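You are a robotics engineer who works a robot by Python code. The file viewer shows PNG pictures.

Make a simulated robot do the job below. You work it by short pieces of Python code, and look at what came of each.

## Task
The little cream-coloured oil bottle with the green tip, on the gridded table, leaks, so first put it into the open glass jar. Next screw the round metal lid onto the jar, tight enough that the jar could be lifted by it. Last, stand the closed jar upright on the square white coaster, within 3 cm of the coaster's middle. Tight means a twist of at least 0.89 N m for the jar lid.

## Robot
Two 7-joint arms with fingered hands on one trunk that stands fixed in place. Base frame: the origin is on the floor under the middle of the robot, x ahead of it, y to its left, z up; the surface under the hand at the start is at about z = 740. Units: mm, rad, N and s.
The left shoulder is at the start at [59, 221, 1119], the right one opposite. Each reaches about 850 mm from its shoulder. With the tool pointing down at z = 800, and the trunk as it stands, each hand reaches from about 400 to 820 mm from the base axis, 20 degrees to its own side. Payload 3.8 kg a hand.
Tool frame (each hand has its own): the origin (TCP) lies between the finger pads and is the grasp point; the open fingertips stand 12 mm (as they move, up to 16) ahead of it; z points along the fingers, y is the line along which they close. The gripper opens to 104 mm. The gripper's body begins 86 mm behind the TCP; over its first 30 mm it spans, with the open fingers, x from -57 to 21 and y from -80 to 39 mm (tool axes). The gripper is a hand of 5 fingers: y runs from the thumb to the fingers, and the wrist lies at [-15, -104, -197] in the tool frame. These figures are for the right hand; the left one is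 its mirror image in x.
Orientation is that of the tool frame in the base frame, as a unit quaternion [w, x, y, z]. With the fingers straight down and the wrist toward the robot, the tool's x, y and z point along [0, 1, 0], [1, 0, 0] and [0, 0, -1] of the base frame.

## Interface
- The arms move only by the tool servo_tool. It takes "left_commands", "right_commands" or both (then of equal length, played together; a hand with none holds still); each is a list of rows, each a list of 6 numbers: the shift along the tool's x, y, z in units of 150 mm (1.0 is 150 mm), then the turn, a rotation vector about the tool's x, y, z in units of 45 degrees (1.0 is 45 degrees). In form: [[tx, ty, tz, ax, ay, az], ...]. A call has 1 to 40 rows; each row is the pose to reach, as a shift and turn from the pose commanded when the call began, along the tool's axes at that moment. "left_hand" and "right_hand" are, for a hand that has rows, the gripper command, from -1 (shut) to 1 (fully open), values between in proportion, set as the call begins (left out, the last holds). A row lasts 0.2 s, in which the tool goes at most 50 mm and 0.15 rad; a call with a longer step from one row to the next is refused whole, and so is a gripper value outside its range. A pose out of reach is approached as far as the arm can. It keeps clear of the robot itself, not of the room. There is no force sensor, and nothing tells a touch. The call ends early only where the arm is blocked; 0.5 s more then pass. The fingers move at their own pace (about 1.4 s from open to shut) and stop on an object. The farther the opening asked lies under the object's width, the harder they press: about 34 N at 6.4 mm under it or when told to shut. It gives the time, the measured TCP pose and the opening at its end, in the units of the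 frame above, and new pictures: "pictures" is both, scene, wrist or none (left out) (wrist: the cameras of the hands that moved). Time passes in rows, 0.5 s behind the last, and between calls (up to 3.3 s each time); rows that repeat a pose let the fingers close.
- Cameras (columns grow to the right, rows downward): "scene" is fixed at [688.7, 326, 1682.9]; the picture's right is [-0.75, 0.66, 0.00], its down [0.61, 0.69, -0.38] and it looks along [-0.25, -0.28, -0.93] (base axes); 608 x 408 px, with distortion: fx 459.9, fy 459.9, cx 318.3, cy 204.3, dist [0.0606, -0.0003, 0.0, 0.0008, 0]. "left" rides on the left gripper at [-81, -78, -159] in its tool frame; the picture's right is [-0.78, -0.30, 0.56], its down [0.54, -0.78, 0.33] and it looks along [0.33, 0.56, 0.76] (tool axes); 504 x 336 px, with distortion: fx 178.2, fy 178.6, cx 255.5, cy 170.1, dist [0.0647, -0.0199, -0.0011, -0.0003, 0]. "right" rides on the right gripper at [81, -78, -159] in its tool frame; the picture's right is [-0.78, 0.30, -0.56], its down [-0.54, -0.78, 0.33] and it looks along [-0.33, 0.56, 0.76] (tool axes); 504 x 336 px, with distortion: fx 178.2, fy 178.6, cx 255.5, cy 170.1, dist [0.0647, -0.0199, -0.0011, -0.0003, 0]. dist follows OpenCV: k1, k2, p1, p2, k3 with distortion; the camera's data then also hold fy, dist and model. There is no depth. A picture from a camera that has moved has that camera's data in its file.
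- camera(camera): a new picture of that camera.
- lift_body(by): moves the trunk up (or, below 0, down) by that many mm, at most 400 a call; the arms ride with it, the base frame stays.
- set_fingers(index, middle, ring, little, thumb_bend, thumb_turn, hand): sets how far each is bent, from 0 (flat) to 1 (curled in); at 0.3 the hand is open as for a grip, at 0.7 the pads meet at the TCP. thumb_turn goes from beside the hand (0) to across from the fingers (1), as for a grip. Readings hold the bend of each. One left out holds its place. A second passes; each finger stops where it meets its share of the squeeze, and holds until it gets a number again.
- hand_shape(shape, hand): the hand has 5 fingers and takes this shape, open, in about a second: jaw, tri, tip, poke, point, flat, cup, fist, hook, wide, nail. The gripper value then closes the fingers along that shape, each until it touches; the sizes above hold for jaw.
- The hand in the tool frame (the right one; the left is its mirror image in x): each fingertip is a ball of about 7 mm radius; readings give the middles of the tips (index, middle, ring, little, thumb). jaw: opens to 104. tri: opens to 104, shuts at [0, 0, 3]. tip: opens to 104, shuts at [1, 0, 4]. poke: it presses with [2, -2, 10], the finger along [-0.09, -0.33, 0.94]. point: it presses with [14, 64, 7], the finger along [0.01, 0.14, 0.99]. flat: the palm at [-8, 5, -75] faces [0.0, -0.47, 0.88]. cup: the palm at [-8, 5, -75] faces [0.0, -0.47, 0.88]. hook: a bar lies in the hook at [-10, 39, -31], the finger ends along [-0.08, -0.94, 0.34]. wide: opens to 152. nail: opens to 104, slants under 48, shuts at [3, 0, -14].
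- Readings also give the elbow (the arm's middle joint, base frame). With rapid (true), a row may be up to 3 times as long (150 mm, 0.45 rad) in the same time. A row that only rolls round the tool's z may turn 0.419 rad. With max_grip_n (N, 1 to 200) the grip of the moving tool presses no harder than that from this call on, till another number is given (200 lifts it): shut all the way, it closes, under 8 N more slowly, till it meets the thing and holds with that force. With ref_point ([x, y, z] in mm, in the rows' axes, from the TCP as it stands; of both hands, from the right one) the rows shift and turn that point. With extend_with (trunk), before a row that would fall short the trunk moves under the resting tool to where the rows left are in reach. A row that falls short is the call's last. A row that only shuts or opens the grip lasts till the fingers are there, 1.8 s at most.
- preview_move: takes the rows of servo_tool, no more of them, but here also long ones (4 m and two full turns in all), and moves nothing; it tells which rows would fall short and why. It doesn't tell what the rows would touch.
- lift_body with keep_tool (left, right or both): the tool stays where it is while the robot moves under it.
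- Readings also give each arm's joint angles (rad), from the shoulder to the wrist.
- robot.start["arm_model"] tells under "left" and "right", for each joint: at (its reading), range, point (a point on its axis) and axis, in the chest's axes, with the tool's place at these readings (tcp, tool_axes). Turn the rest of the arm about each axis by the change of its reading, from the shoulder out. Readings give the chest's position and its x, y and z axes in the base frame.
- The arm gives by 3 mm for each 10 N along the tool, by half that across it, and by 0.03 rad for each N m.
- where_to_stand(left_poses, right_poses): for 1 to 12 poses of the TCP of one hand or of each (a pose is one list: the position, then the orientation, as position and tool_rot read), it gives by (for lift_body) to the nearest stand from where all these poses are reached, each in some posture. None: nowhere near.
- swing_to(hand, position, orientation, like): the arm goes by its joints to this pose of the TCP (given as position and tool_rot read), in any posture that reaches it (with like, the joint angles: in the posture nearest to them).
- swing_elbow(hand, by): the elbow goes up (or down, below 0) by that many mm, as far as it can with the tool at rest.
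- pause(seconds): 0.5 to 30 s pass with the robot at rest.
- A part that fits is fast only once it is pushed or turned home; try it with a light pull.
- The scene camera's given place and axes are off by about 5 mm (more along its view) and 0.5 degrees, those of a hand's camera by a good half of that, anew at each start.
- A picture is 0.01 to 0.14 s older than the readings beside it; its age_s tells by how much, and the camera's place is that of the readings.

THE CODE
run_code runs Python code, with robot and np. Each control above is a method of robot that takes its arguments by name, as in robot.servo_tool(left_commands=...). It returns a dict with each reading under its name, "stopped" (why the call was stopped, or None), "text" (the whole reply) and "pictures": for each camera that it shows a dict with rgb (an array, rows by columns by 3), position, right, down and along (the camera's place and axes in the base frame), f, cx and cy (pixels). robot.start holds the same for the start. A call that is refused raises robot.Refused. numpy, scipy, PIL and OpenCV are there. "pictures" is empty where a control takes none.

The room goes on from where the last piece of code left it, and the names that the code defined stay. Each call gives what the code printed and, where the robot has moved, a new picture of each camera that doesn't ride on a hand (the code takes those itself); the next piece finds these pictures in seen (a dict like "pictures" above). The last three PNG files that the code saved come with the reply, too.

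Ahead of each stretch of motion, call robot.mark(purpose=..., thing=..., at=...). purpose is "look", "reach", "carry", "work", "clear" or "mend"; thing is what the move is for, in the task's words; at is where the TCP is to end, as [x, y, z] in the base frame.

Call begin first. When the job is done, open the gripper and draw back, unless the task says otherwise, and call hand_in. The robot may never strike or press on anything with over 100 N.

Request:
begin()

```text
The code runs in /workdir/runs/start0.
time_s: 0.0
left_position: [432.3, 409.2, 1142.7]
left_tool_rot: [0.0, 0.707, 0.707, 0.0]
left_grip_width: 103.5
left_shape: jaw
left_bend: [0.3, 0.3, 0.3, 0.3, 0.3, 0.97]
left_fingertips: [[-6.9, 58.7, 3.0], [10.3, 58.7, 3.6], [27.9, 60.4, -0.4], [42.7, 56.5, -19.6], [0.1, -59.1, 2.2]]
left_joint angles: [0.422, 1.578, 0.431, 1.929, 1.588, -1.6, 0.363]
left_elbow: [82.8, 514.4, 1137.2]
right_position: [589.6, -4.3, 1072.0]
right_tool_rot: [-0.001, 0.708, 0.707, -0.001]
right_grip_width: 103.5
right_shape: jaw
right_bend: [0.3, 0.3, 0.3, 0.3, 0.3, 0.97]
right_fingertips: [[6.4, 57.8, 2.9], [-10.9, 58.9, 3.7], [-27.8, 59.1, -0.1], [-43.3, 57.0, -18.7], [0.1, -59.5, 1.8]]
right_joint angles: [1.864, 0.354, -1.293, 1.506, -2.065, 1.609, -2.07]
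right_elbow: [340.1, -293.9, 1162.9]
trunk travel left (down, up): [-200.0, 256.0]
chest position: [20.6, -0.4, 1126.5]
chest axes: [[0.9851, 0.0, -0.1722], [0.0, 1.0, -0.0001], [0.1722, 0.0001, 0.9851]]
at 0 s; pictures: scene
```

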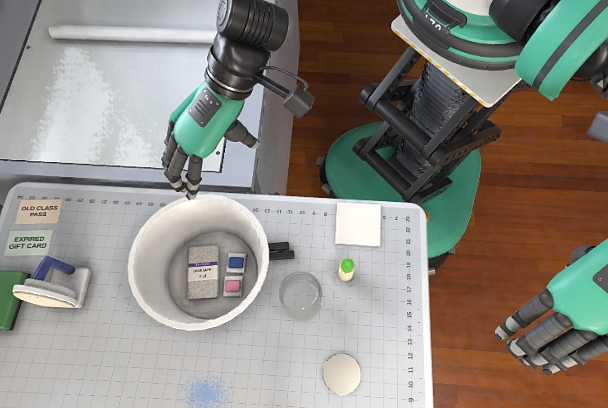

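```python
import numpy as np, cv2, json
from PIL import Image
print(robot.start.keys())
s=robot.start['pictures']['scene']
print({k:v for k,v in s.items() if k!='rgb'})
print(robot.start['arm_model'])
print(robot.start['text'])
im=Image.fromarray(s['rgb'])
im.crop((240,180,450,408)).resize((210*5,228*5),Image.BICUBIC).save('crop.png')
L=robot.camera(camera='left');R=robot.camera(camera='right')
for n,p in (('left',L),('right',R)):
    q=p['pictures'][n]
    print({k:v for k,v in q.items() if k!='rgb'})
    Image.fromarray(q['rgb']).resize((1008*1,672),Image.BICUBIC).save(n+'.png')
```

```text
dict_keys(['stopped', 'text', 'time_s', 'left_position', 'left_tool_rot', 'left_grip_width', 'left_shape', 'left_bend', 'left_fingertips', 'left_joint angles', 'left_elbow', 'right_position', 'right_tool_rot', 'right_grip_width', 'right_shape', 'right_bend', 'right_fingertips', 'right_joint angles', 'right_elbow', 'trunk travel left (down, up)', 'chest position', 'chest axes', 'pictures', 'arm_model'])
{'position': array([ 688.7,  326. , 1682.9]), 'right': array([-0.748 ,  0.6638,  0.    ]), 'down': array([ 0.6141,  0.692 , -0.3794]), 'along': array([-0.2518, -0.2838, -0.9252]), 'f': 459.9, 'cx': 318.3, 'cy': 204.3, 'fy': 459.9, 'dist': array([ 0.0606, -0.0003,  0.    ,  0.0008,  0.    ]), 'model': 'radial', 'age_s': 0.085}
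{'left': {'at': [0.42254, 1.5783, 0.43057, 1.92911, 1.58877, -1.60099, 0.3625], 'range': [[-1.15192, 2.96706], [-0.40143, 2.56563], [-2.56563, 2.56563], [0.03491, 2.51327], [-2.86234, 2.86234], [-2.00713, 2.00713], [-3.00197, 3.00197]], 'point': [[39.7, 152.0, 0.2], [39.7, 221.0, 0.2], [39.4, 308.6, 0.8], [58.2, 512.9, 24.5], [129.7, 503.4, 106.4], [267.2, 424.5, 263.2], [307.4, 424.6, 225.7]], 'axis': [[0.0, -1.0, -0.0001], [0.9119, 0.0, 0.4104], [0.0031, -1.0, -0.0069], [0.7536, 0.0069, -0.6573], [-0.6166, 0.3537, -0.7033], [-0.2412, -0.9353, -0.259], [-0.7304, -0.0008, 0.683]], 'slides': [False, False, False, False, False, False, False], 'tcp': [404.1, 409.7, 86.9], 'tool_axes': [[-0.0011, 1.0, 0.0], [0.9851, 0.0011, 0.1723], [0.1723, 0.0002, -0.9851]]}, 'right': {'at': [1.86436, 0.3543, -1.29346, 1.5057, -2.0642, 1.61007, -2.06961], 'range': [[-1.15192, 2.96706], [-0.40143, 2.56563], [-2.56563, 2.56563], [0.03491, 2.51327], [-2.86234, 2.86234], [-2.00713, 2.00713], [-3.00197, 3.00197]], 'point': [[39.7, -152.2, 0.2], [39.7, -221.2, 0.2], [118.3, -251.6, 24.0], [308.9, -295.9, 90.1], [366.2, -215.7, 136.9], [432.7, -20.0, 220.7], [472.8, -20.0, 183.1]], 'axis': [[0.0, -1.0, -0.0001], [0.2897, 0.0001, -0.9571], [0.8977, -0.3469, 0.2716], [-0.3695, -0.2569, 0.893], [0.2979, 0.8775, 0.3757], [-0.6002, 0.4783, -0.6411], [0.73, 0.0001, -0.6834]], 'slides': [False, False, False, False, False, False, False], 'tcp': [569.4, -5.0, 44.3], 'tool_axes': [[-0.0002, 1.0, -0.0001], [0.9851, 0.0002, 0.1717], [0.1717, 0.0, -0.9851]]}}
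time_s: 0.0
left_position: [432.3, 409.2, 1142.7]
left_tool_rot: [0.0, 0.707, 0.707, 0.0]
left_grip_width: 103.5
left_shape: jaw
left_bend: [0.3, 0.3, 0.3, 0.3, 0.3, 0.97]
left_fingertips: [[-6.9, 58.7, 3.0], [10.3, 58.7, 3.6], [27.9, 60.4, -0.4], [42.7, 56.5, -19.6], [0.1, -59.1, 2.2]]
left_joint angles: [0.422, 1.578, 0.431, 1.929, 1.588, -1.6, 0.363]
left_elbow: [82.8, 514.4, 1137.2]
right_position: [589.6, -4.3, 1072.0]
right_tool_rot: [-0.001, 0.708, 0.707, -0.001]
right_grip_width: 103.5
right_shape: jaw
right_bend: [0.3, 0.3, 0.3, 0.3, 0.3, 0.97]
right_fingertips: [[6.4, 57.8, 2.9], [-10.9, 58.9, 3.7], [-27.8, 59.1, -0.1], [-43.3, 57.0, -18.7], [0.1, -59.5, 1.8]]
right_joint angles: [1.864, 0.354, -1.293, 1.506, -2.065, 1.609, -2.07]
right_elbow: [340.1, -293.9, 1162.9]
trunk travel left (down, up): [-200.0, 256.0]
chest position: [20.6, -0.4, 1126.5]
chest axes: [[0.9851, 0.0, -0.1722], [0.0, 1.0, -0.0001], [0.1722, 0.0001, 0.9851]]
{'position': array([ 355.4,  327.9, 1301.8]), 'right': array([-0.2946, -0.7766, -0.5568]), 'down': array([-0.778 ,  0.5333, -0.3322]), 'along': array([ 0.555 ,  0.3353, -0.7613]), 'f': 178.2, 'cx': 255.5, 'cy': 170.1, 'fy': 178.6, 'dist': array([ 0.0647, -0.0199, -0.0011, -0.0003,  0.    ]), 'model': 'radial', 'age_s': 0.026}
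{'position': array([ 509.6,   76.6, 1231.4]), 'right': array([ 0.2978, -0.775 ,  0.5574]), 'down': array([-0.7764, -0.5363, -0.331 ]), 'along': array([ 0.5555, -0.3342, -0.7614]), 'f': 178.2, 'cx': 255.5, 'cy': 170.1, 'fy': 178.6, 'dist': array([ 0.0647, -0.0199, -0.0011, -0.0003,  0.    ]), 'model': 'radial', 'age_s': 0.023}
at 0 s; pictures: crop.png, left.png, right.png
```

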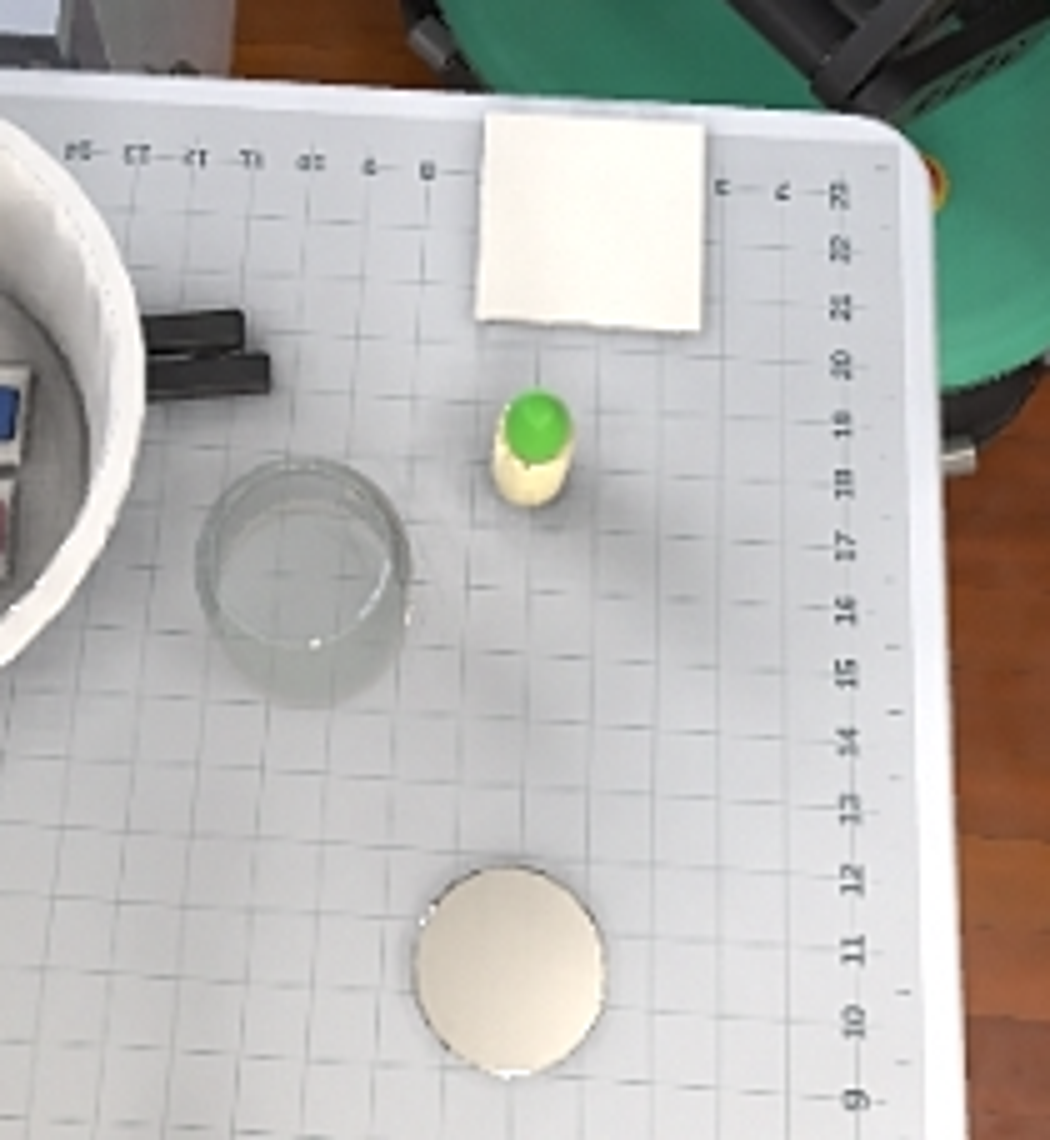

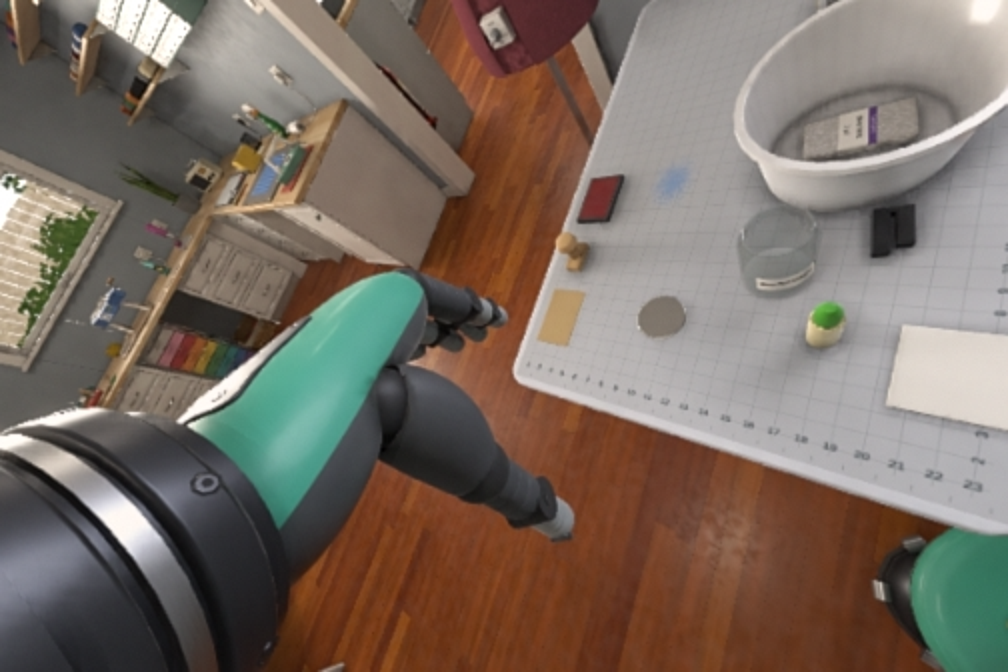

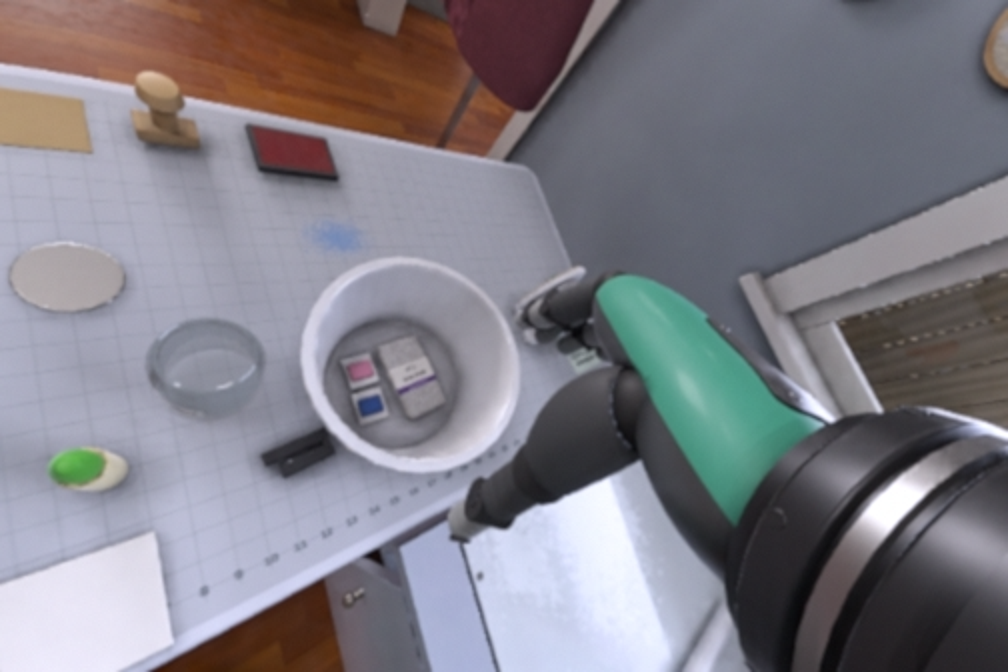

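```python
from scipy.spatial.transform import Rotation as Rot
from scipy.optimize import least_squares
C={'s':s,'l':L['pictures']['left'],'r':R['pictures']['right']}
def K_(c): return np.array([[c['f'],0,c['cx']],[0,c.get('fy',c['f']),c['cy']],[0,0,1.]])
def Rc_(c):
    M=np.array([c['right'],c['down'],c['along']],float)
    u,_,vt=np.linalg.svd(M); return u@vt
def proj(c,P):
    P=np.atleast_2d(np.array(P,float))
    X=(P-c['position'])@Rc_(c).T
    uv,_=cv2.projectPoints(X,np.zeros(3),np.zeros(3),K_(c),np.array(c['dist'],float))
    return uv.reshape(-1,2)
def ray(c,uv):
    x=cv2.undistortPointsIter(np.array(uv,float).reshape(-1,1,2),K_(c),np.array(c['dist'],float),None,None,(3,50,1e-9)).reshape(-1,2)
    d=np.c_[x,np.ones(len(x))]@Rc_(c)
    return d/np.linalg.norm(d,axis=1)[:,None]
def onz(c,uv,z):
    d=ray(c,uv); t=(z-c['position'][2])/d[:,2]
    return c['position']+d*t[:,None]
def tri(obs):
    A=np.zeros((3,3));b=np.zeros(3)
    for c,uv in obs:
        d=ray(c,uv)[0];M=np.eye(3)-np.outer(d,d);A+=M;b+=M@c['position']
    P=np.linalg.solve(A,b)
    return P,[ (proj(c,P)[0]-uv).round(1) for c,uv in obs]
def crop(c,box,k,name=None,marks=None,curves=None):
    im=Image.fromarray(c['rgb']).crop(box).resize(((box[2]-box[0])*k,(box[3]-box[1])*k),Image.BICUBIC)
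    a=np.array(im)
    f=lambda uv:(np.array(uv)+0.5-np.array(box[:2]))*k-0.5
    if marks is not None:
        for m in marks:
            p=f(m); cv2.drawMarker(a,(int(round(p[0])),int(round(p[1]))),(255,0,0),cv2.MARKER_CROSS,10,1)
    if curves is not None:
        for cu in curves:
            p=f(cu)
            for q in p: cv2.circle(a,(int(round(q[0])),int(round(q[1]))),1,(255,0,0),-1)
    if name: Image.fromarray(a).save(name)
    return a
crop(C['s'],(265,240,375,405),7,'a.png')
crop(C['l'],(305,85,465,200),7,'b.png')
crop(C['r'],(0,110,180,290),6,'c.png');
```

```text
at 0 s; pictures: a.png, b.png, c.png
```

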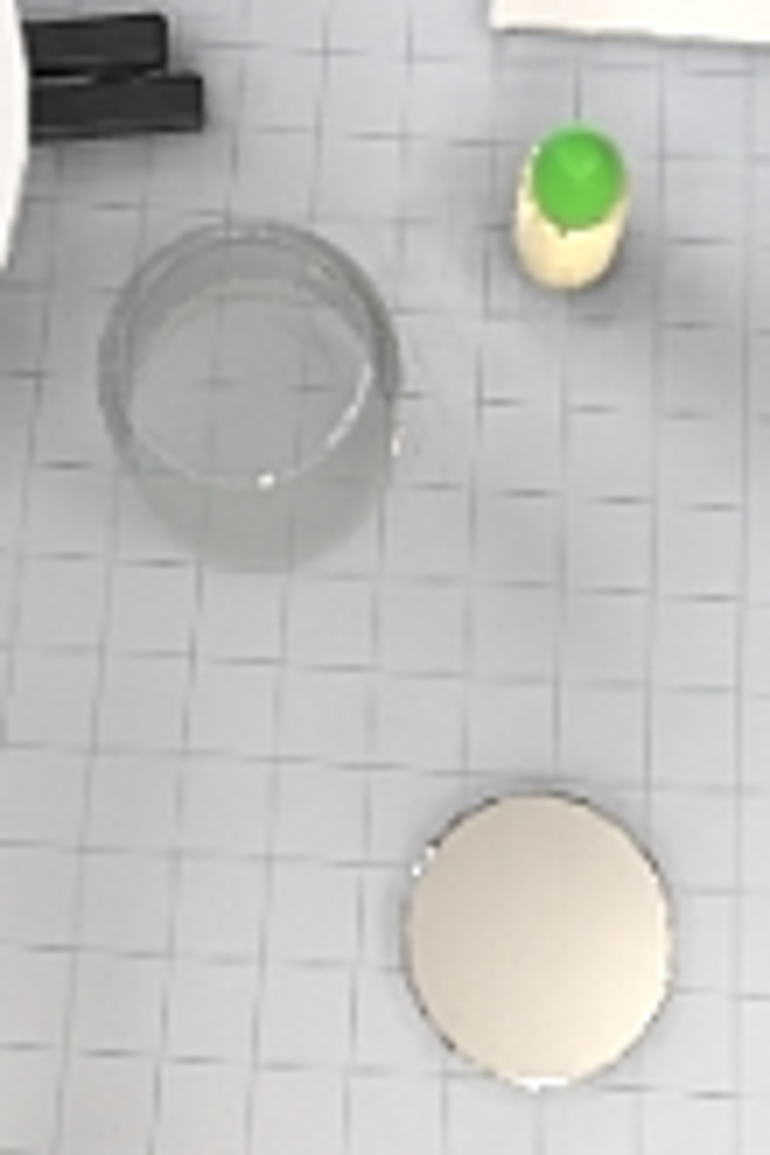

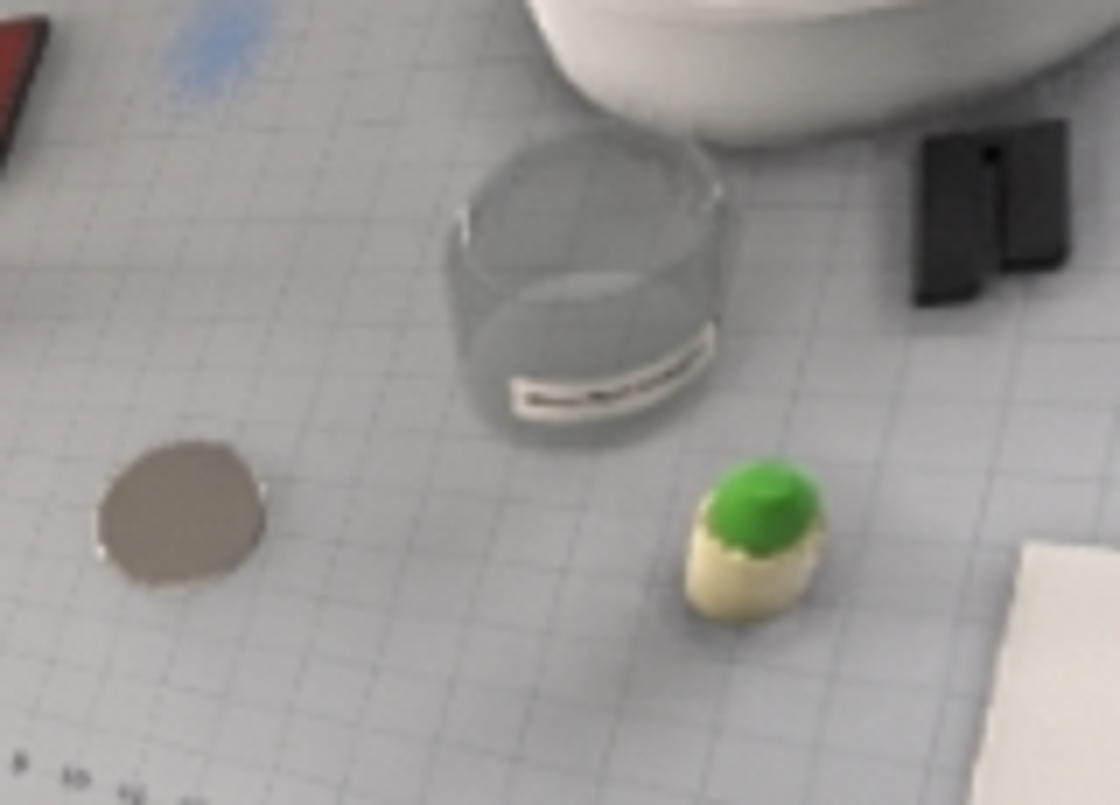

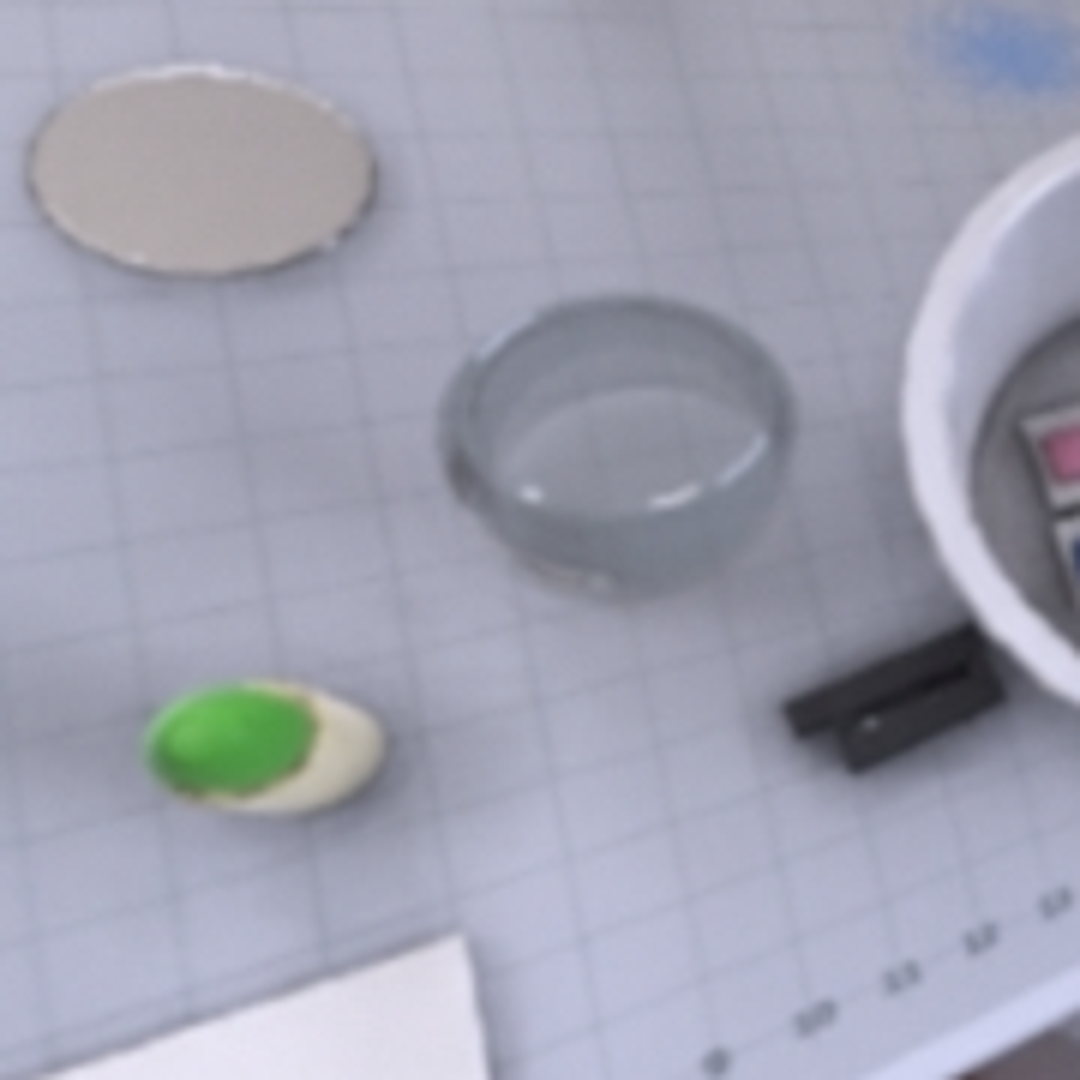

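```python
def U(p,box,k): return (np.array(p,float)+0.5)/k-0.5+np.array(box[:2])
bs,bl,br=(265,240),(305,85),(0,110)
S=lambda *p:U(p,bs,7); Lp=lambda *p:U(p,bl,7); Rp=lambda *p:U(p,br,6)
print('lid',tri([(C['s'],S(540,938)),(C['l'],Lp(181,512)),(C['r'],Rp(203,170))]))
print('tip',tri([(C['s'],S(577,160)),(C['l'],Lp(768,495)),(C['r'],Rp(190,742))]))
print('jar rim',tri([(C['s'],S(250,355)),(C['l'],Lp(592,212)),(C['r'],Rp(625,412))]))
print('coaster corner',tri([(C['s'],S(491,28)),(C['l'],Lp(1022,545)),(C['r'],Rp(463,935))]))
print('blue',tri([(C['s'],(207,393)),(C['l'],Lp(222,42)),(C['r'],Rp(1020,55))]))
for p in [(487,113),(705,123),(700,330),(476,318)]:
    print(onz(C['s'],U(p,(240,180),5),744))
print('table edge', onz(C['s'],[(20,183),(415,205),(427,215),(432,400),(200,192)],740))
# grid
print(onz(C['s'],[U((838,193),(240,180),5),U((856,1100),(240,180),5)],740))
crop(C['s'],(110,180,320,345),5,'a.png')
crop(C['l'],(240,0,504,230),4,'b.png')
crop(C['r'],(0,20,320,336),3,'c.png');
```

```text
lid (array([631.54629812, 320.00744371, 743.75883202]), [array([-3. , -3.2]), array([-1.3,  1.8]), array([-0.5, -1.7])])
tip (array([494.81755139, 185.55718718, 830.6933765 ]), [array([-1.5, -1.9]), array([-1. ,  1.4]), array([-0.6, -1.6])])
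jar rim (array([597.65810298, 166.92107345, 845.98253865]), [array([-2.5, -3.1]), array([-1.4,  2.1]), array([-1.1, -1.9])])
coaster corner (array([468.88561144, 123.9180794 , 749.36449465]), [array([-2.1, -1.9]), array([-0.9,  1.4]), array([-1.8, -1.1])])
blue (array([842.71697961, 176.95905228, 744.655595  ]), [array([-3., -3.]), array([-0.5,  1.6]), array([-1. , -1.5])])
[[398.91252157  61.69206887 744.        ]]
[[330.31826239 128.95353058 744.        ]]
[[398.70889857 195.37083151 744.        ]]
[[466.33635299 128.37413104 744.        ]]
table edge [[ 890.82721208 -438.23793214  740.        ]
 [ 273.51124564  179.72455884  740.        ]
 [ 271.09467749  213.44788716  740.        ]
 [ 535.33383841  472.12255905  740.        ]
 [ 609.93368175 -160.73788192  740.        ]]
[[308.69642453 190.11741334 740.        ]
 [564.52122336 445.87556955 740.        ]]
at 0 s; pictures: a.png, b.png, c.png
```

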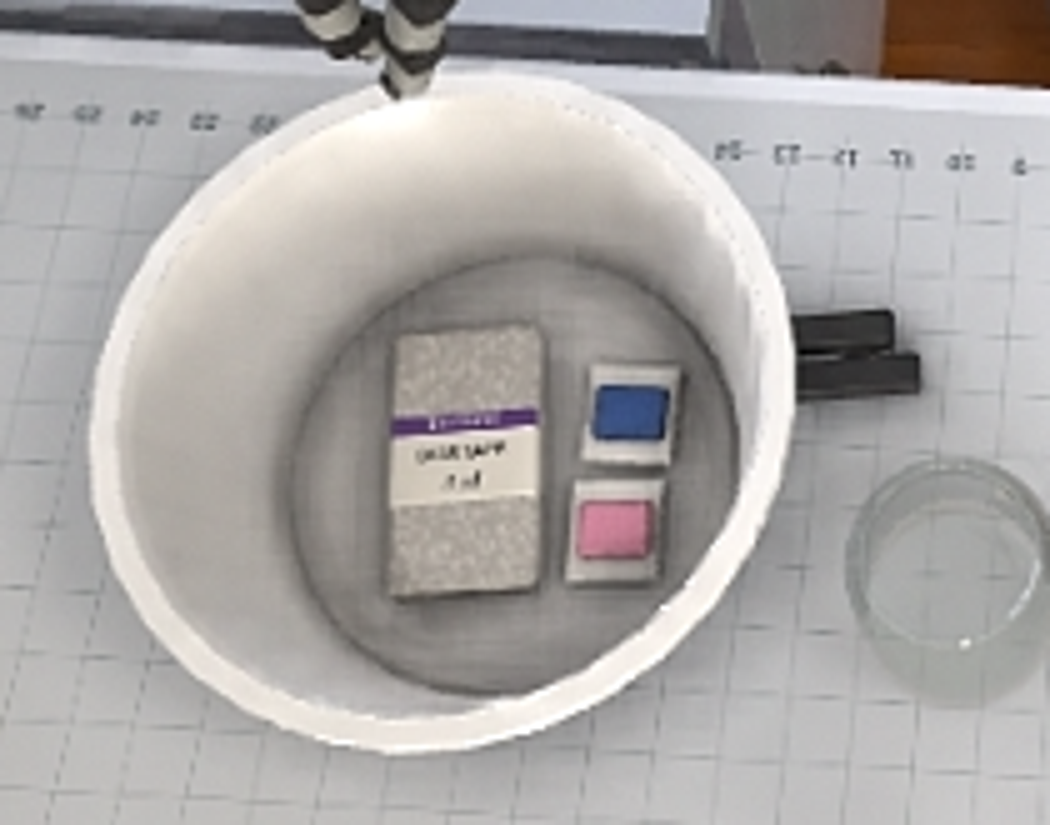

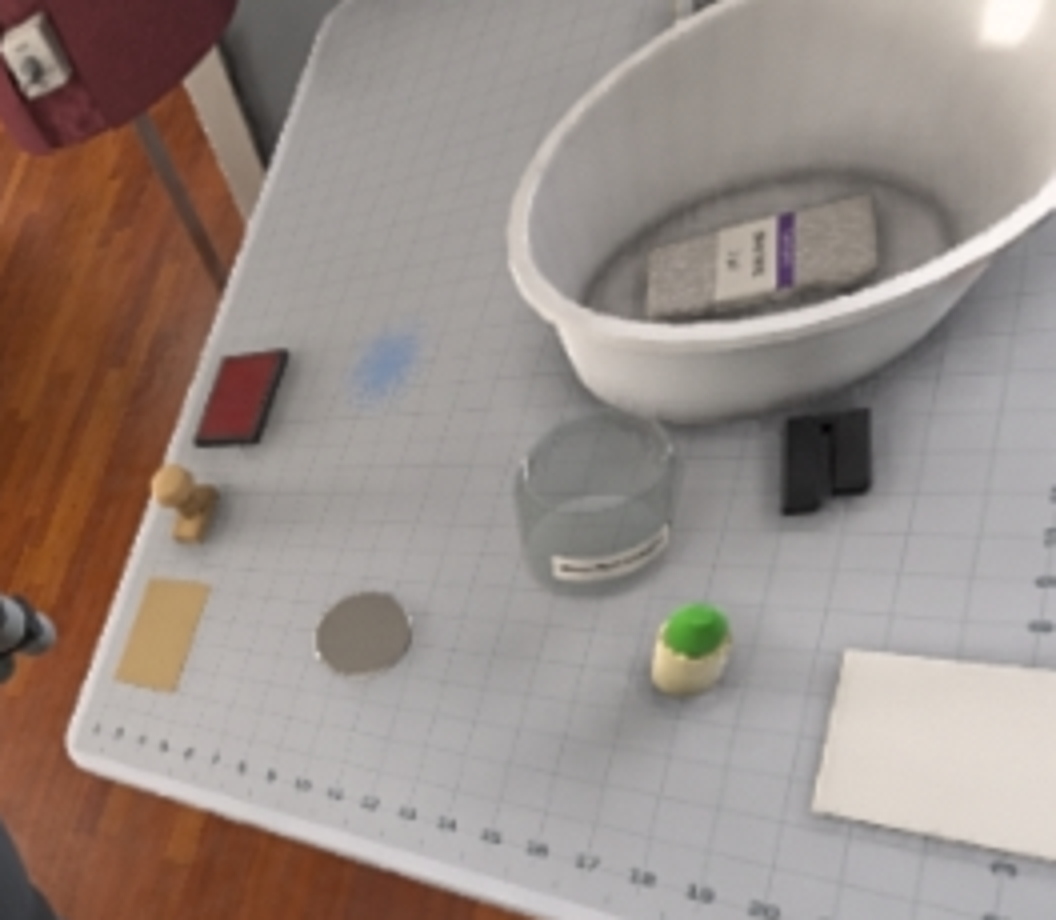

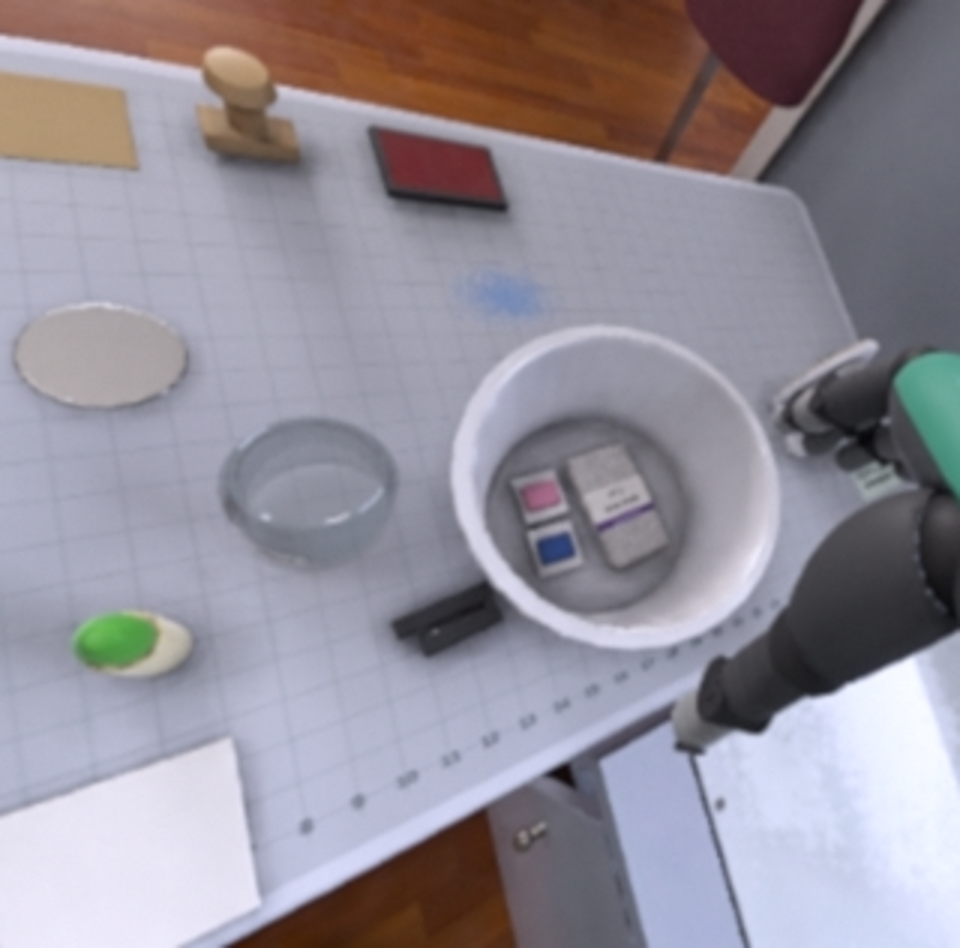

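```python
def rect(c,z,x0=250,x1=950,y0=-150,y1=550,k=1.4):
    xs=np.arange(x1,x0,-1/k); ys=np.arange(y1,y0,-1/k)
    X,Y=np.meshgrid(xs,ys,indexing='ij')
    P=np.c_[X.ravel(),Y.ravel(),np.full(X.size,z)]
    Xc=(P-c['position'])@Rc_(c).T
    uv=pj(c,P).astype(np.float32)
    uv[(Xc[:,2]<1)|(np.hypot(Xc[:,0],Xc[:,1])>1.75*Xc[:,2])]=-100
    return cv2.remap(c['rgb'],uv[:,0].reshape(X.shape),uv[:,1].reshape(X.shape),cv2.INTER_CUBIC)
def pj(c,P):
    P=np.atleast_2d(np.array(P,float))
    X=(P-c['position'])@Rc_(c).T
    x=X[:,0]/X[:,2];y=X[:,1]/X[:,2];r2=x*x+y*y
    k1,k2,p1,p2,k3=c['dist']
    g=1+k1*r2+k2*r2*r2+k3*r2**3
    xd=x*g+2*p1*x*y+p2*(r2+2*x*x); yd=y*g+p1*(r2+2*y*y)+2*p2*x*y
    return np.c_[c['f']*xd+c['cx'],c.get('fy',c['f'])*yd+c['cy']]
for n,f in zip('slr','abc'):
    a=rect(C[n],740)
    g=cv2.cvtColor(a,cv2.COLOR_RGB2GRAY).astype(float)
    h=np.clip(128+8*(cv2.GaussianBlur(g,(0,0),1.5)-cv2.GaussianBlur(g,(0,0),8)),0,255)
    Image.fromarray((0.5*a+0.5*h[...,None]).astype(np.uint8)).save(f+'.png')
```

```text
at 0 s; pictures: a.png, b.png, c.png
```

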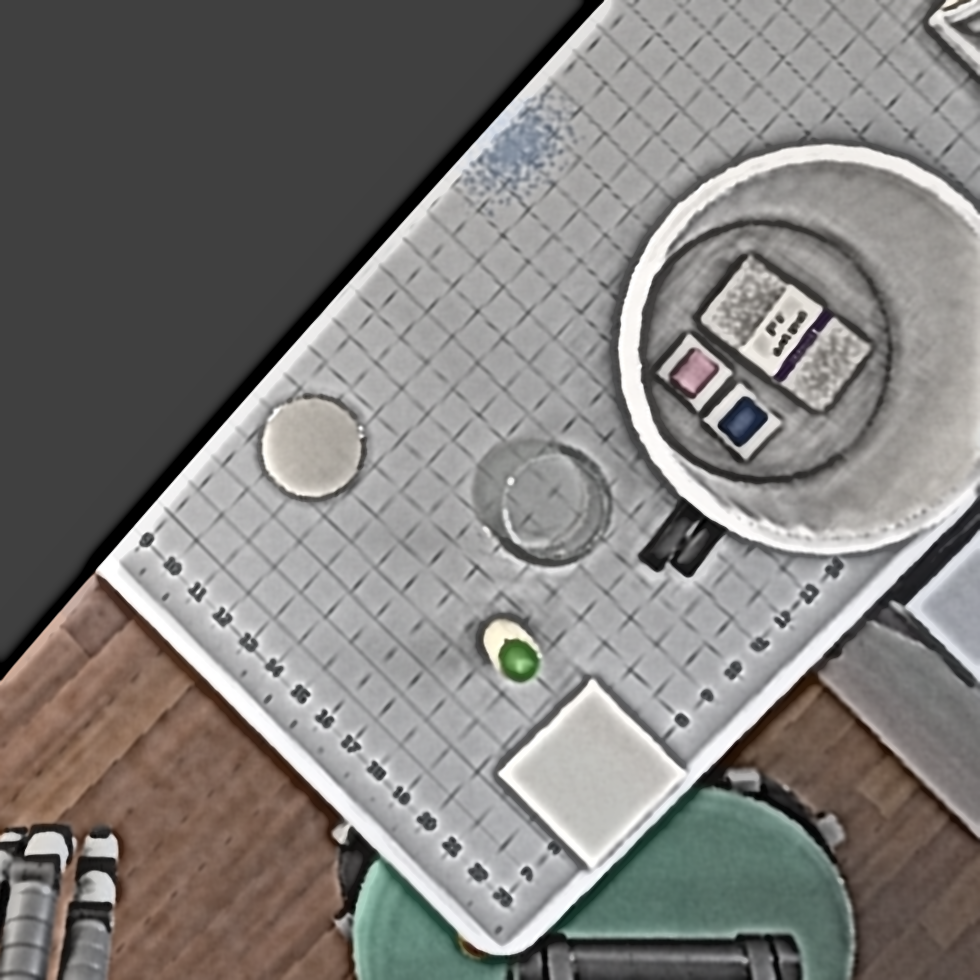

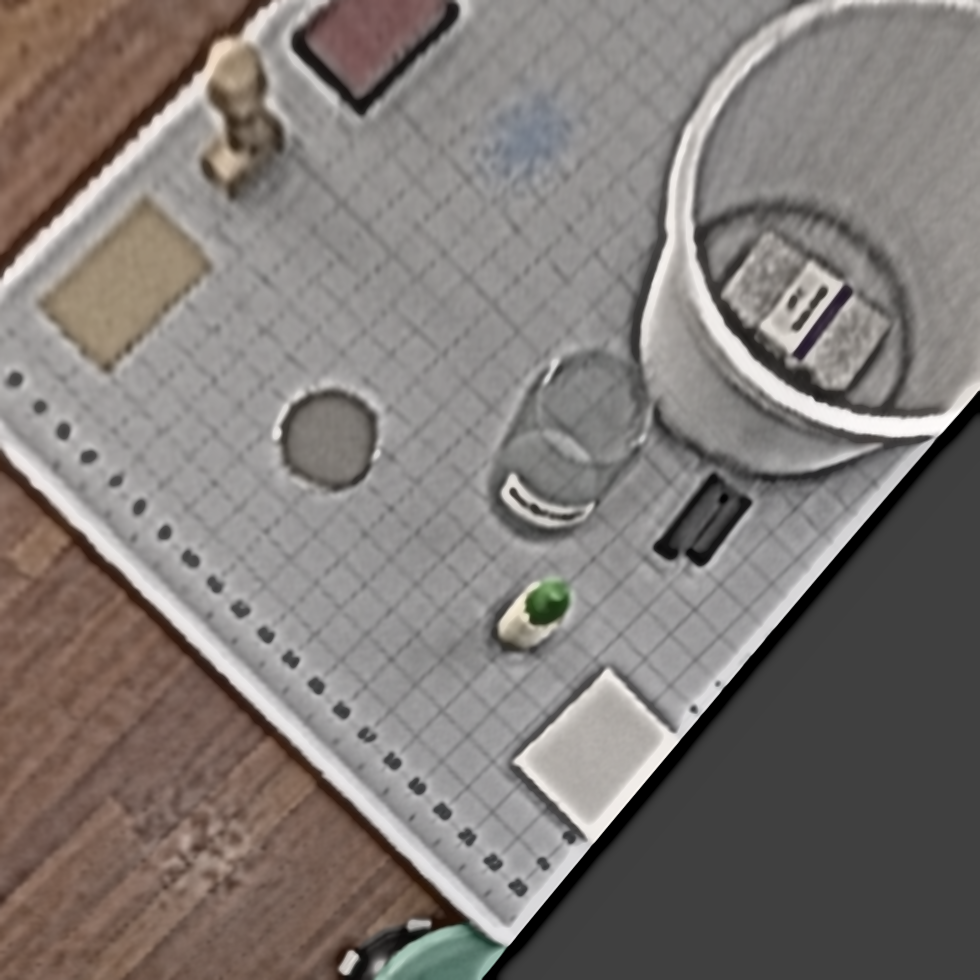

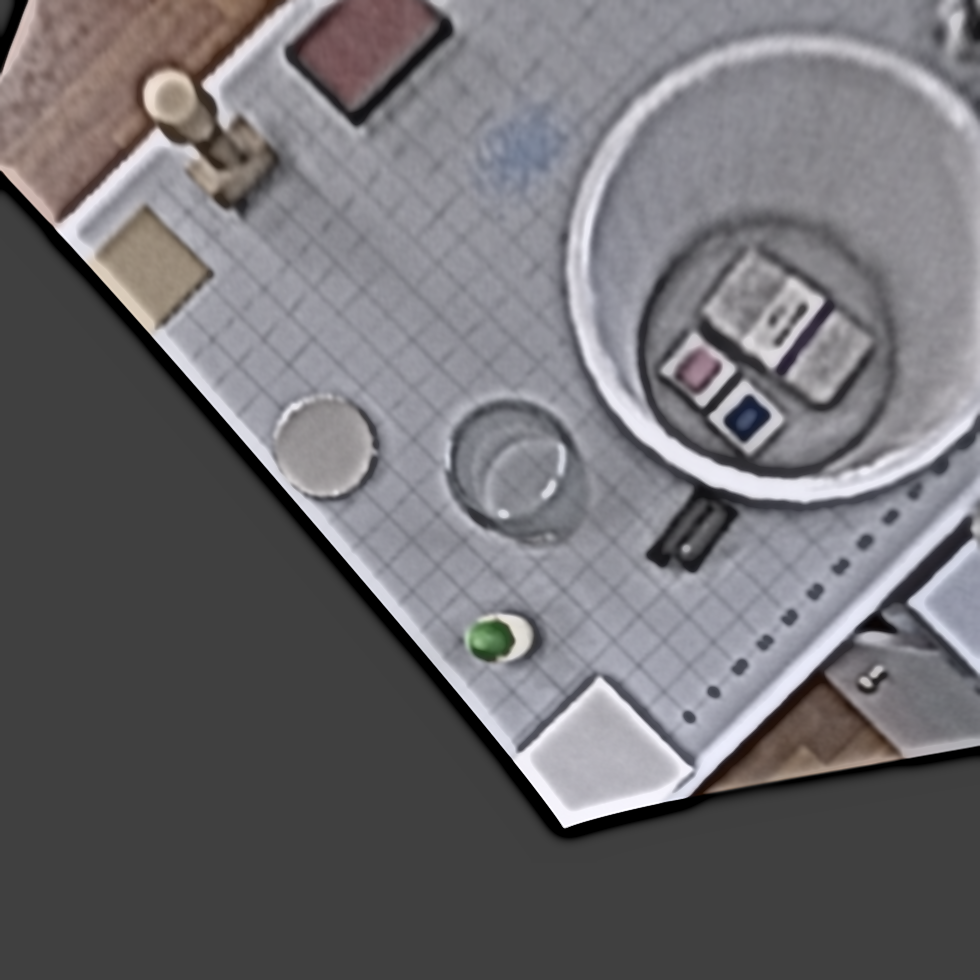

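```python
from scipy.ndimage import map_coordinates, gaussian_filter
def gpts(G,uv):
    x0,y0,th,sp,z=G
    eu=np.array([np.cos(th-np.pi/2),np.sin(th-np.pi/2)]);ev=np.array([np.cos(th),np.sin(th)])
    uv=np.atleast_2d(uv)
    return np.c_[np.array([x0,y0])+sp*(uv[:,:1]*eu+uv[:,1:]*ev),np.full(len(uv),z)]
def adj(c,p):
    d=dict(c); Rm=Rc_(c)   # p in camera axes
    d['position']=c['position']+Rm.T@p[:3]
    R2=Rot.from_rotvec(p[3:]).as_matrix().T@Rm
    d['right'],d['down'],d['along']=R2
    return d
def gridobs(c,G,w=7,nu=24,nv=21,thr=1.2):
    g=gaussian_filter(c['rgb'].astype(float).mean(2),0.5); H,W=g.shape
    sat=c['rgb'].max(2).astype(float)-c['rgb'].min(2)
    out=[]
    offs=np.linspace(-w-3,w+3,int(4*(w+3))+1)/G[3]; al=np.linspace(-.36,.36,15)
    for ax in (0,1):
        for i in range(1,(nu,nv)[ax]+1):
            for j in range(0,(nv,nu)[ax]):
                A,B=np.meshgrid(i+offs,j+.5+al,indexing='ij')
                uv=np.c_[A.ravel(),B.ravel()] if ax==0 else np.c_[B.ravel(),A.ravel()]
                P=gpts(G,uv); Xc=(P[len(P)//2]-c['position'])@Rc_(c).T
                if Xc[2]<10 or np.hypot(Xc[0],Xc[1])>1.65*Xc[2]: continue
                px=pj(c,P)
                if px.min()<1 or px[:,0].max()>W-2 or px[:,1].max()>H-2: continue
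                v=map_coordinates(g,[px[:,1],px[:,0]],order=1).reshape(A.shape)
                if v.mean()<70 or v.std()>0.06*v.mean() or np.ptp(v)>0.3*v.mean(): continue
                pr=v.mean(1); pr=pr-np.polyval(np.polyfit(offs,pr,1),offs)
                pr=gaussian_filter(pr,1.5); k=6+np.argmin(pr[6:-6])
                if k in(6,len(pr)-7) or np.median(pr)-pr[k]<thr: continue
                dk=0.5*(pr[k-1]-pr[k+1])/(pr[k-1]-2*pr[k]+pr[k+1])
                o=offs[k]+dk*(offs[1]-offs[0])
                q=(i+o,j+.5) if ax==0 else (j+.5,i+o)
                out.append((ax,i,j+.5,*pj(c,gpts(G,q))[0]))
    return np.array(out)
def gres(c,G,ob):
    uv=np.where(ob[:,:1]==0,ob[:,1:3],ob[:,[2,1]]); t=np.where(ob[:,:1]==0,[0,.05],[.05,0])
    a=pj(c,gpts(G,uv));b=pj(c,gpts(G,uv+t));d=b-a;d/=np.linalg.norm(d,axis=1)[:,None]
    e=ob[:,3:5]-a
    return e[:,0]*d[:,1]-e[:,1]*d[:,0]
def fitcam(c,G,n=3,w0=7):
    p=np.zeros(6)
    for it in range(n):
        ob=gridobs(adj(c,p),G,w=w0 if it==0 else 4)
        r=least_squares(lambda p:np.r_[gres(adj(c,p),G,ob)/0.25,p[:3]/10,p[3:]/0.02],p,loss='soft_l1',x_scale=[1,1,1,.002,.002,.002]);p=r.x
    e=gres(adj(c,p),G,ob); ob=ob[abs(e)<0.7]
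    return p,ob,np.median(abs(e)),len(e)
G0={'s':[308.7,190.1,np.pi/4,25.8,740],'l':[316.4,180.7,np.radians(45.2),25.6,740],'r':[312,184.4,np.radians(45),25.5,740]}
OB={}
for n in 'slr':
    p,ob,m,k=fitcam(C[n],G0[n]); OB[n]=ob; print(n,p.round(4),len(ob),m,k)
def f(x):
    G=x[:5];r=[]
    for i,n in enumerate('slr'):
        p=x[5+6*i:11+6*i]; k=1 if n=='s' else .6
        r+= [gres(adj(C[n],p),G,OB[n])/0.25,p[:3]/(k*np.array([3,3,6])),p[3:]/(k*0.006)]
    r.append([(G[4]-740)/3])
    return np.concatenate(r)
x=least_squares(f,np.r_[312,184,np.pi/4,25.5,740,np.zeros(18)],x_scale='jac').x
np.set_printoptions(suppress=True,precision=3,linewidth=150)
print(x[:5],np.degrees(x[2]));print(x[5:].reshape(3,6))
G=x[:5];PC={n:x[5+6*i:11+6*i] for i,n in enumerate('slr')}
CA={n:adj(C[n],PC[n]) for n in 'slr'}
print([np.std(gres(CA[n],G,OB[n])) for n in 'slr'])
print('lid',tri([(CA['s'],S(540,938)),(CA['l'],Lp(181,512)),(CA['r'],Rp(203,170))]))
print('tip',tri([(CA['s'],S(577,160)),(CA['l'],Lp(768,495)),(CA['r'],Rp(190,742))]))
print('jar rim',tri([(CA['s'],S(250,355)),(CA['l'],Lp(592,212)),(CA['r'],Rp(625,412))]))
print('coaster corner',tri([(CA['s'],S(491,28)),(CA['l'],Lp(1022,545)),(CA['r'],Rp(463,935))]))
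```

```text
s [ 3.0379e+00 -5.4000e-03 -1.9513e+00  7.0000e-04 -4.4000e-03 -6.0000e-04] 411 0.12741768981651727 413
l [-6.5130e-01 -2.9925e+00 -3.2930e-01 -6.3000e-03 -1.3000e-03  5.0000e-04] 342 0.1144382889943509 345
r [ 1.2535e+00  1.2418e+00 -1.8469e+00  4.6000e-03 -5.0000e-04  3.0000e-04] 245 0.16292183620696465 250
[313.665 184.808   0.784  25.481 740.087] 44.9424189272379
[[-1.967 -0.007 10.647  0.001 -0.004  0.   ]
 [-1.036  1.539  1.403 -0.003  0.     0.004]
 [ 1.485 -0.132 -0.965  0.004 -0.     0.001]]
[np.float64(0.17571364163817785), np.float64(0.17786670392561518), np.float64(0.22684575731533177)]
lid (array([631.808, 319.058, 742.736]), [array([-0.2, -0.8]), array([-0.5,  0.3]), array([ 0.6, -0.1])])
tip (array([495.515, 184.511, 825.286]), [array([ 1.1, -0.1]), array([ 0.1, -0.2]), array([ 1.8, -0.7])])
jar rim (array([598.949, 165.901, 841.305]), [array([-0.5, -0.9]), array([-0.5,  0.6]), array([ 0. , -0.5])])
coaster corner (array([469.275, 121.896, 740.014]), [array([ 0. , -0.2]), array([0.2, 0.1]), array([ 0.2, -0.4])])
at 0 s; pictures: none, as the robot has not moved
```

```python
def f2(x): return np.r_[f(x),(x[3]-25.4)/0.02]
x=least_squares(f2,x,x_scale='jac').x
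print(x[:5],np.degrees(x[2]));print(x[5:].reshape(3,6))
G=x[:5];PC={n:x[5+6*i:11+6*i] for i,n in enumerate('slr')}
CA={n:adj(C[n],PC[n]) for n in 'slr'}
def circ(cx,cy,z,r,n=60):
    t=np.linspace(0,2*np.pi,n,endpoint=False);return np.c_[cx+r*np.cos(t),cy+r*np.sin(t),np.full(n,z)]
def view(c,P,half,size=500,curves=(),name=None):
    # virtual pinhole view centred on P, up = base z
    P=np.array(P,float);d=P-c['position'];D=np.linalg.norm(d);d/=D
    r=np.cross(d,[0,0,1.]);r/=np.linalg.norm(r);dn=np.cross(d,r)
    t=np.linspace(-half,half,size);A,B=np.meshgrid(t,t)
    Q=P+A.reshape(-1,1)*r+B.reshape(-1,1)*dn
    uv=pj(c,Q).astype(np.float32)
    a=cv2.remap(c['rgb'],uv[:,0].reshape(A.shape),uv[:,1].reshape(A.shape),cv2.INTER_CUBIC)
    cols=[(255,0,0),(0,0,255),(0,200,0),(255,0,255),(255,140,0),(0,200,200)]
    for i,cu in enumerate(curves):
        X=np.atleast_2d(cu)-c['position'];k=D/(X@d)
        for u,v in zip((X@r*k+half)/(2*half)*(size-1),(X@dn*k+half)/(2*half)*(size-1)):
            cv2.circle(a,(int(round(u)),int(round(v))),1,cols[i%6],-1)
    if name: Image.fromarray(a).save(name)
    return a
def row(ims,name): Image.fromarray(np.hstack(ims)).save(name)
row([view(CA[n],(632,319,745),55,curves=[circ(632,319,740,36,24),circ(632,319,750,36,24)]) for n in 'slr'],'a.png')
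row([view(CA[n],(599,166,790),80,curves=[circ(599,166,740,40,30),circ(599,166,840,36,30)]) for n in 'slr'],'b.png')
row([view(CA[n],(495,185,780),55,curves=[circ(495,185,740,16,16),circ(495,185,800,16,16),[(495,185,825)]]) for n in 'slr'],'c.png')
```

```text
[314.15  184.925   0.784  25.402 741.461] 44.93842085692235
[[-1.71  -0.054 12.312  0.001 -0.004  0.   ]
 [-0.696  1.225  1.789 -0.003  0.     0.004]
 [ 1.043 -0.212 -1.046  0.004 -0.     0.001]]
at 0 s; pictures: a.png, b.png, c.png
```

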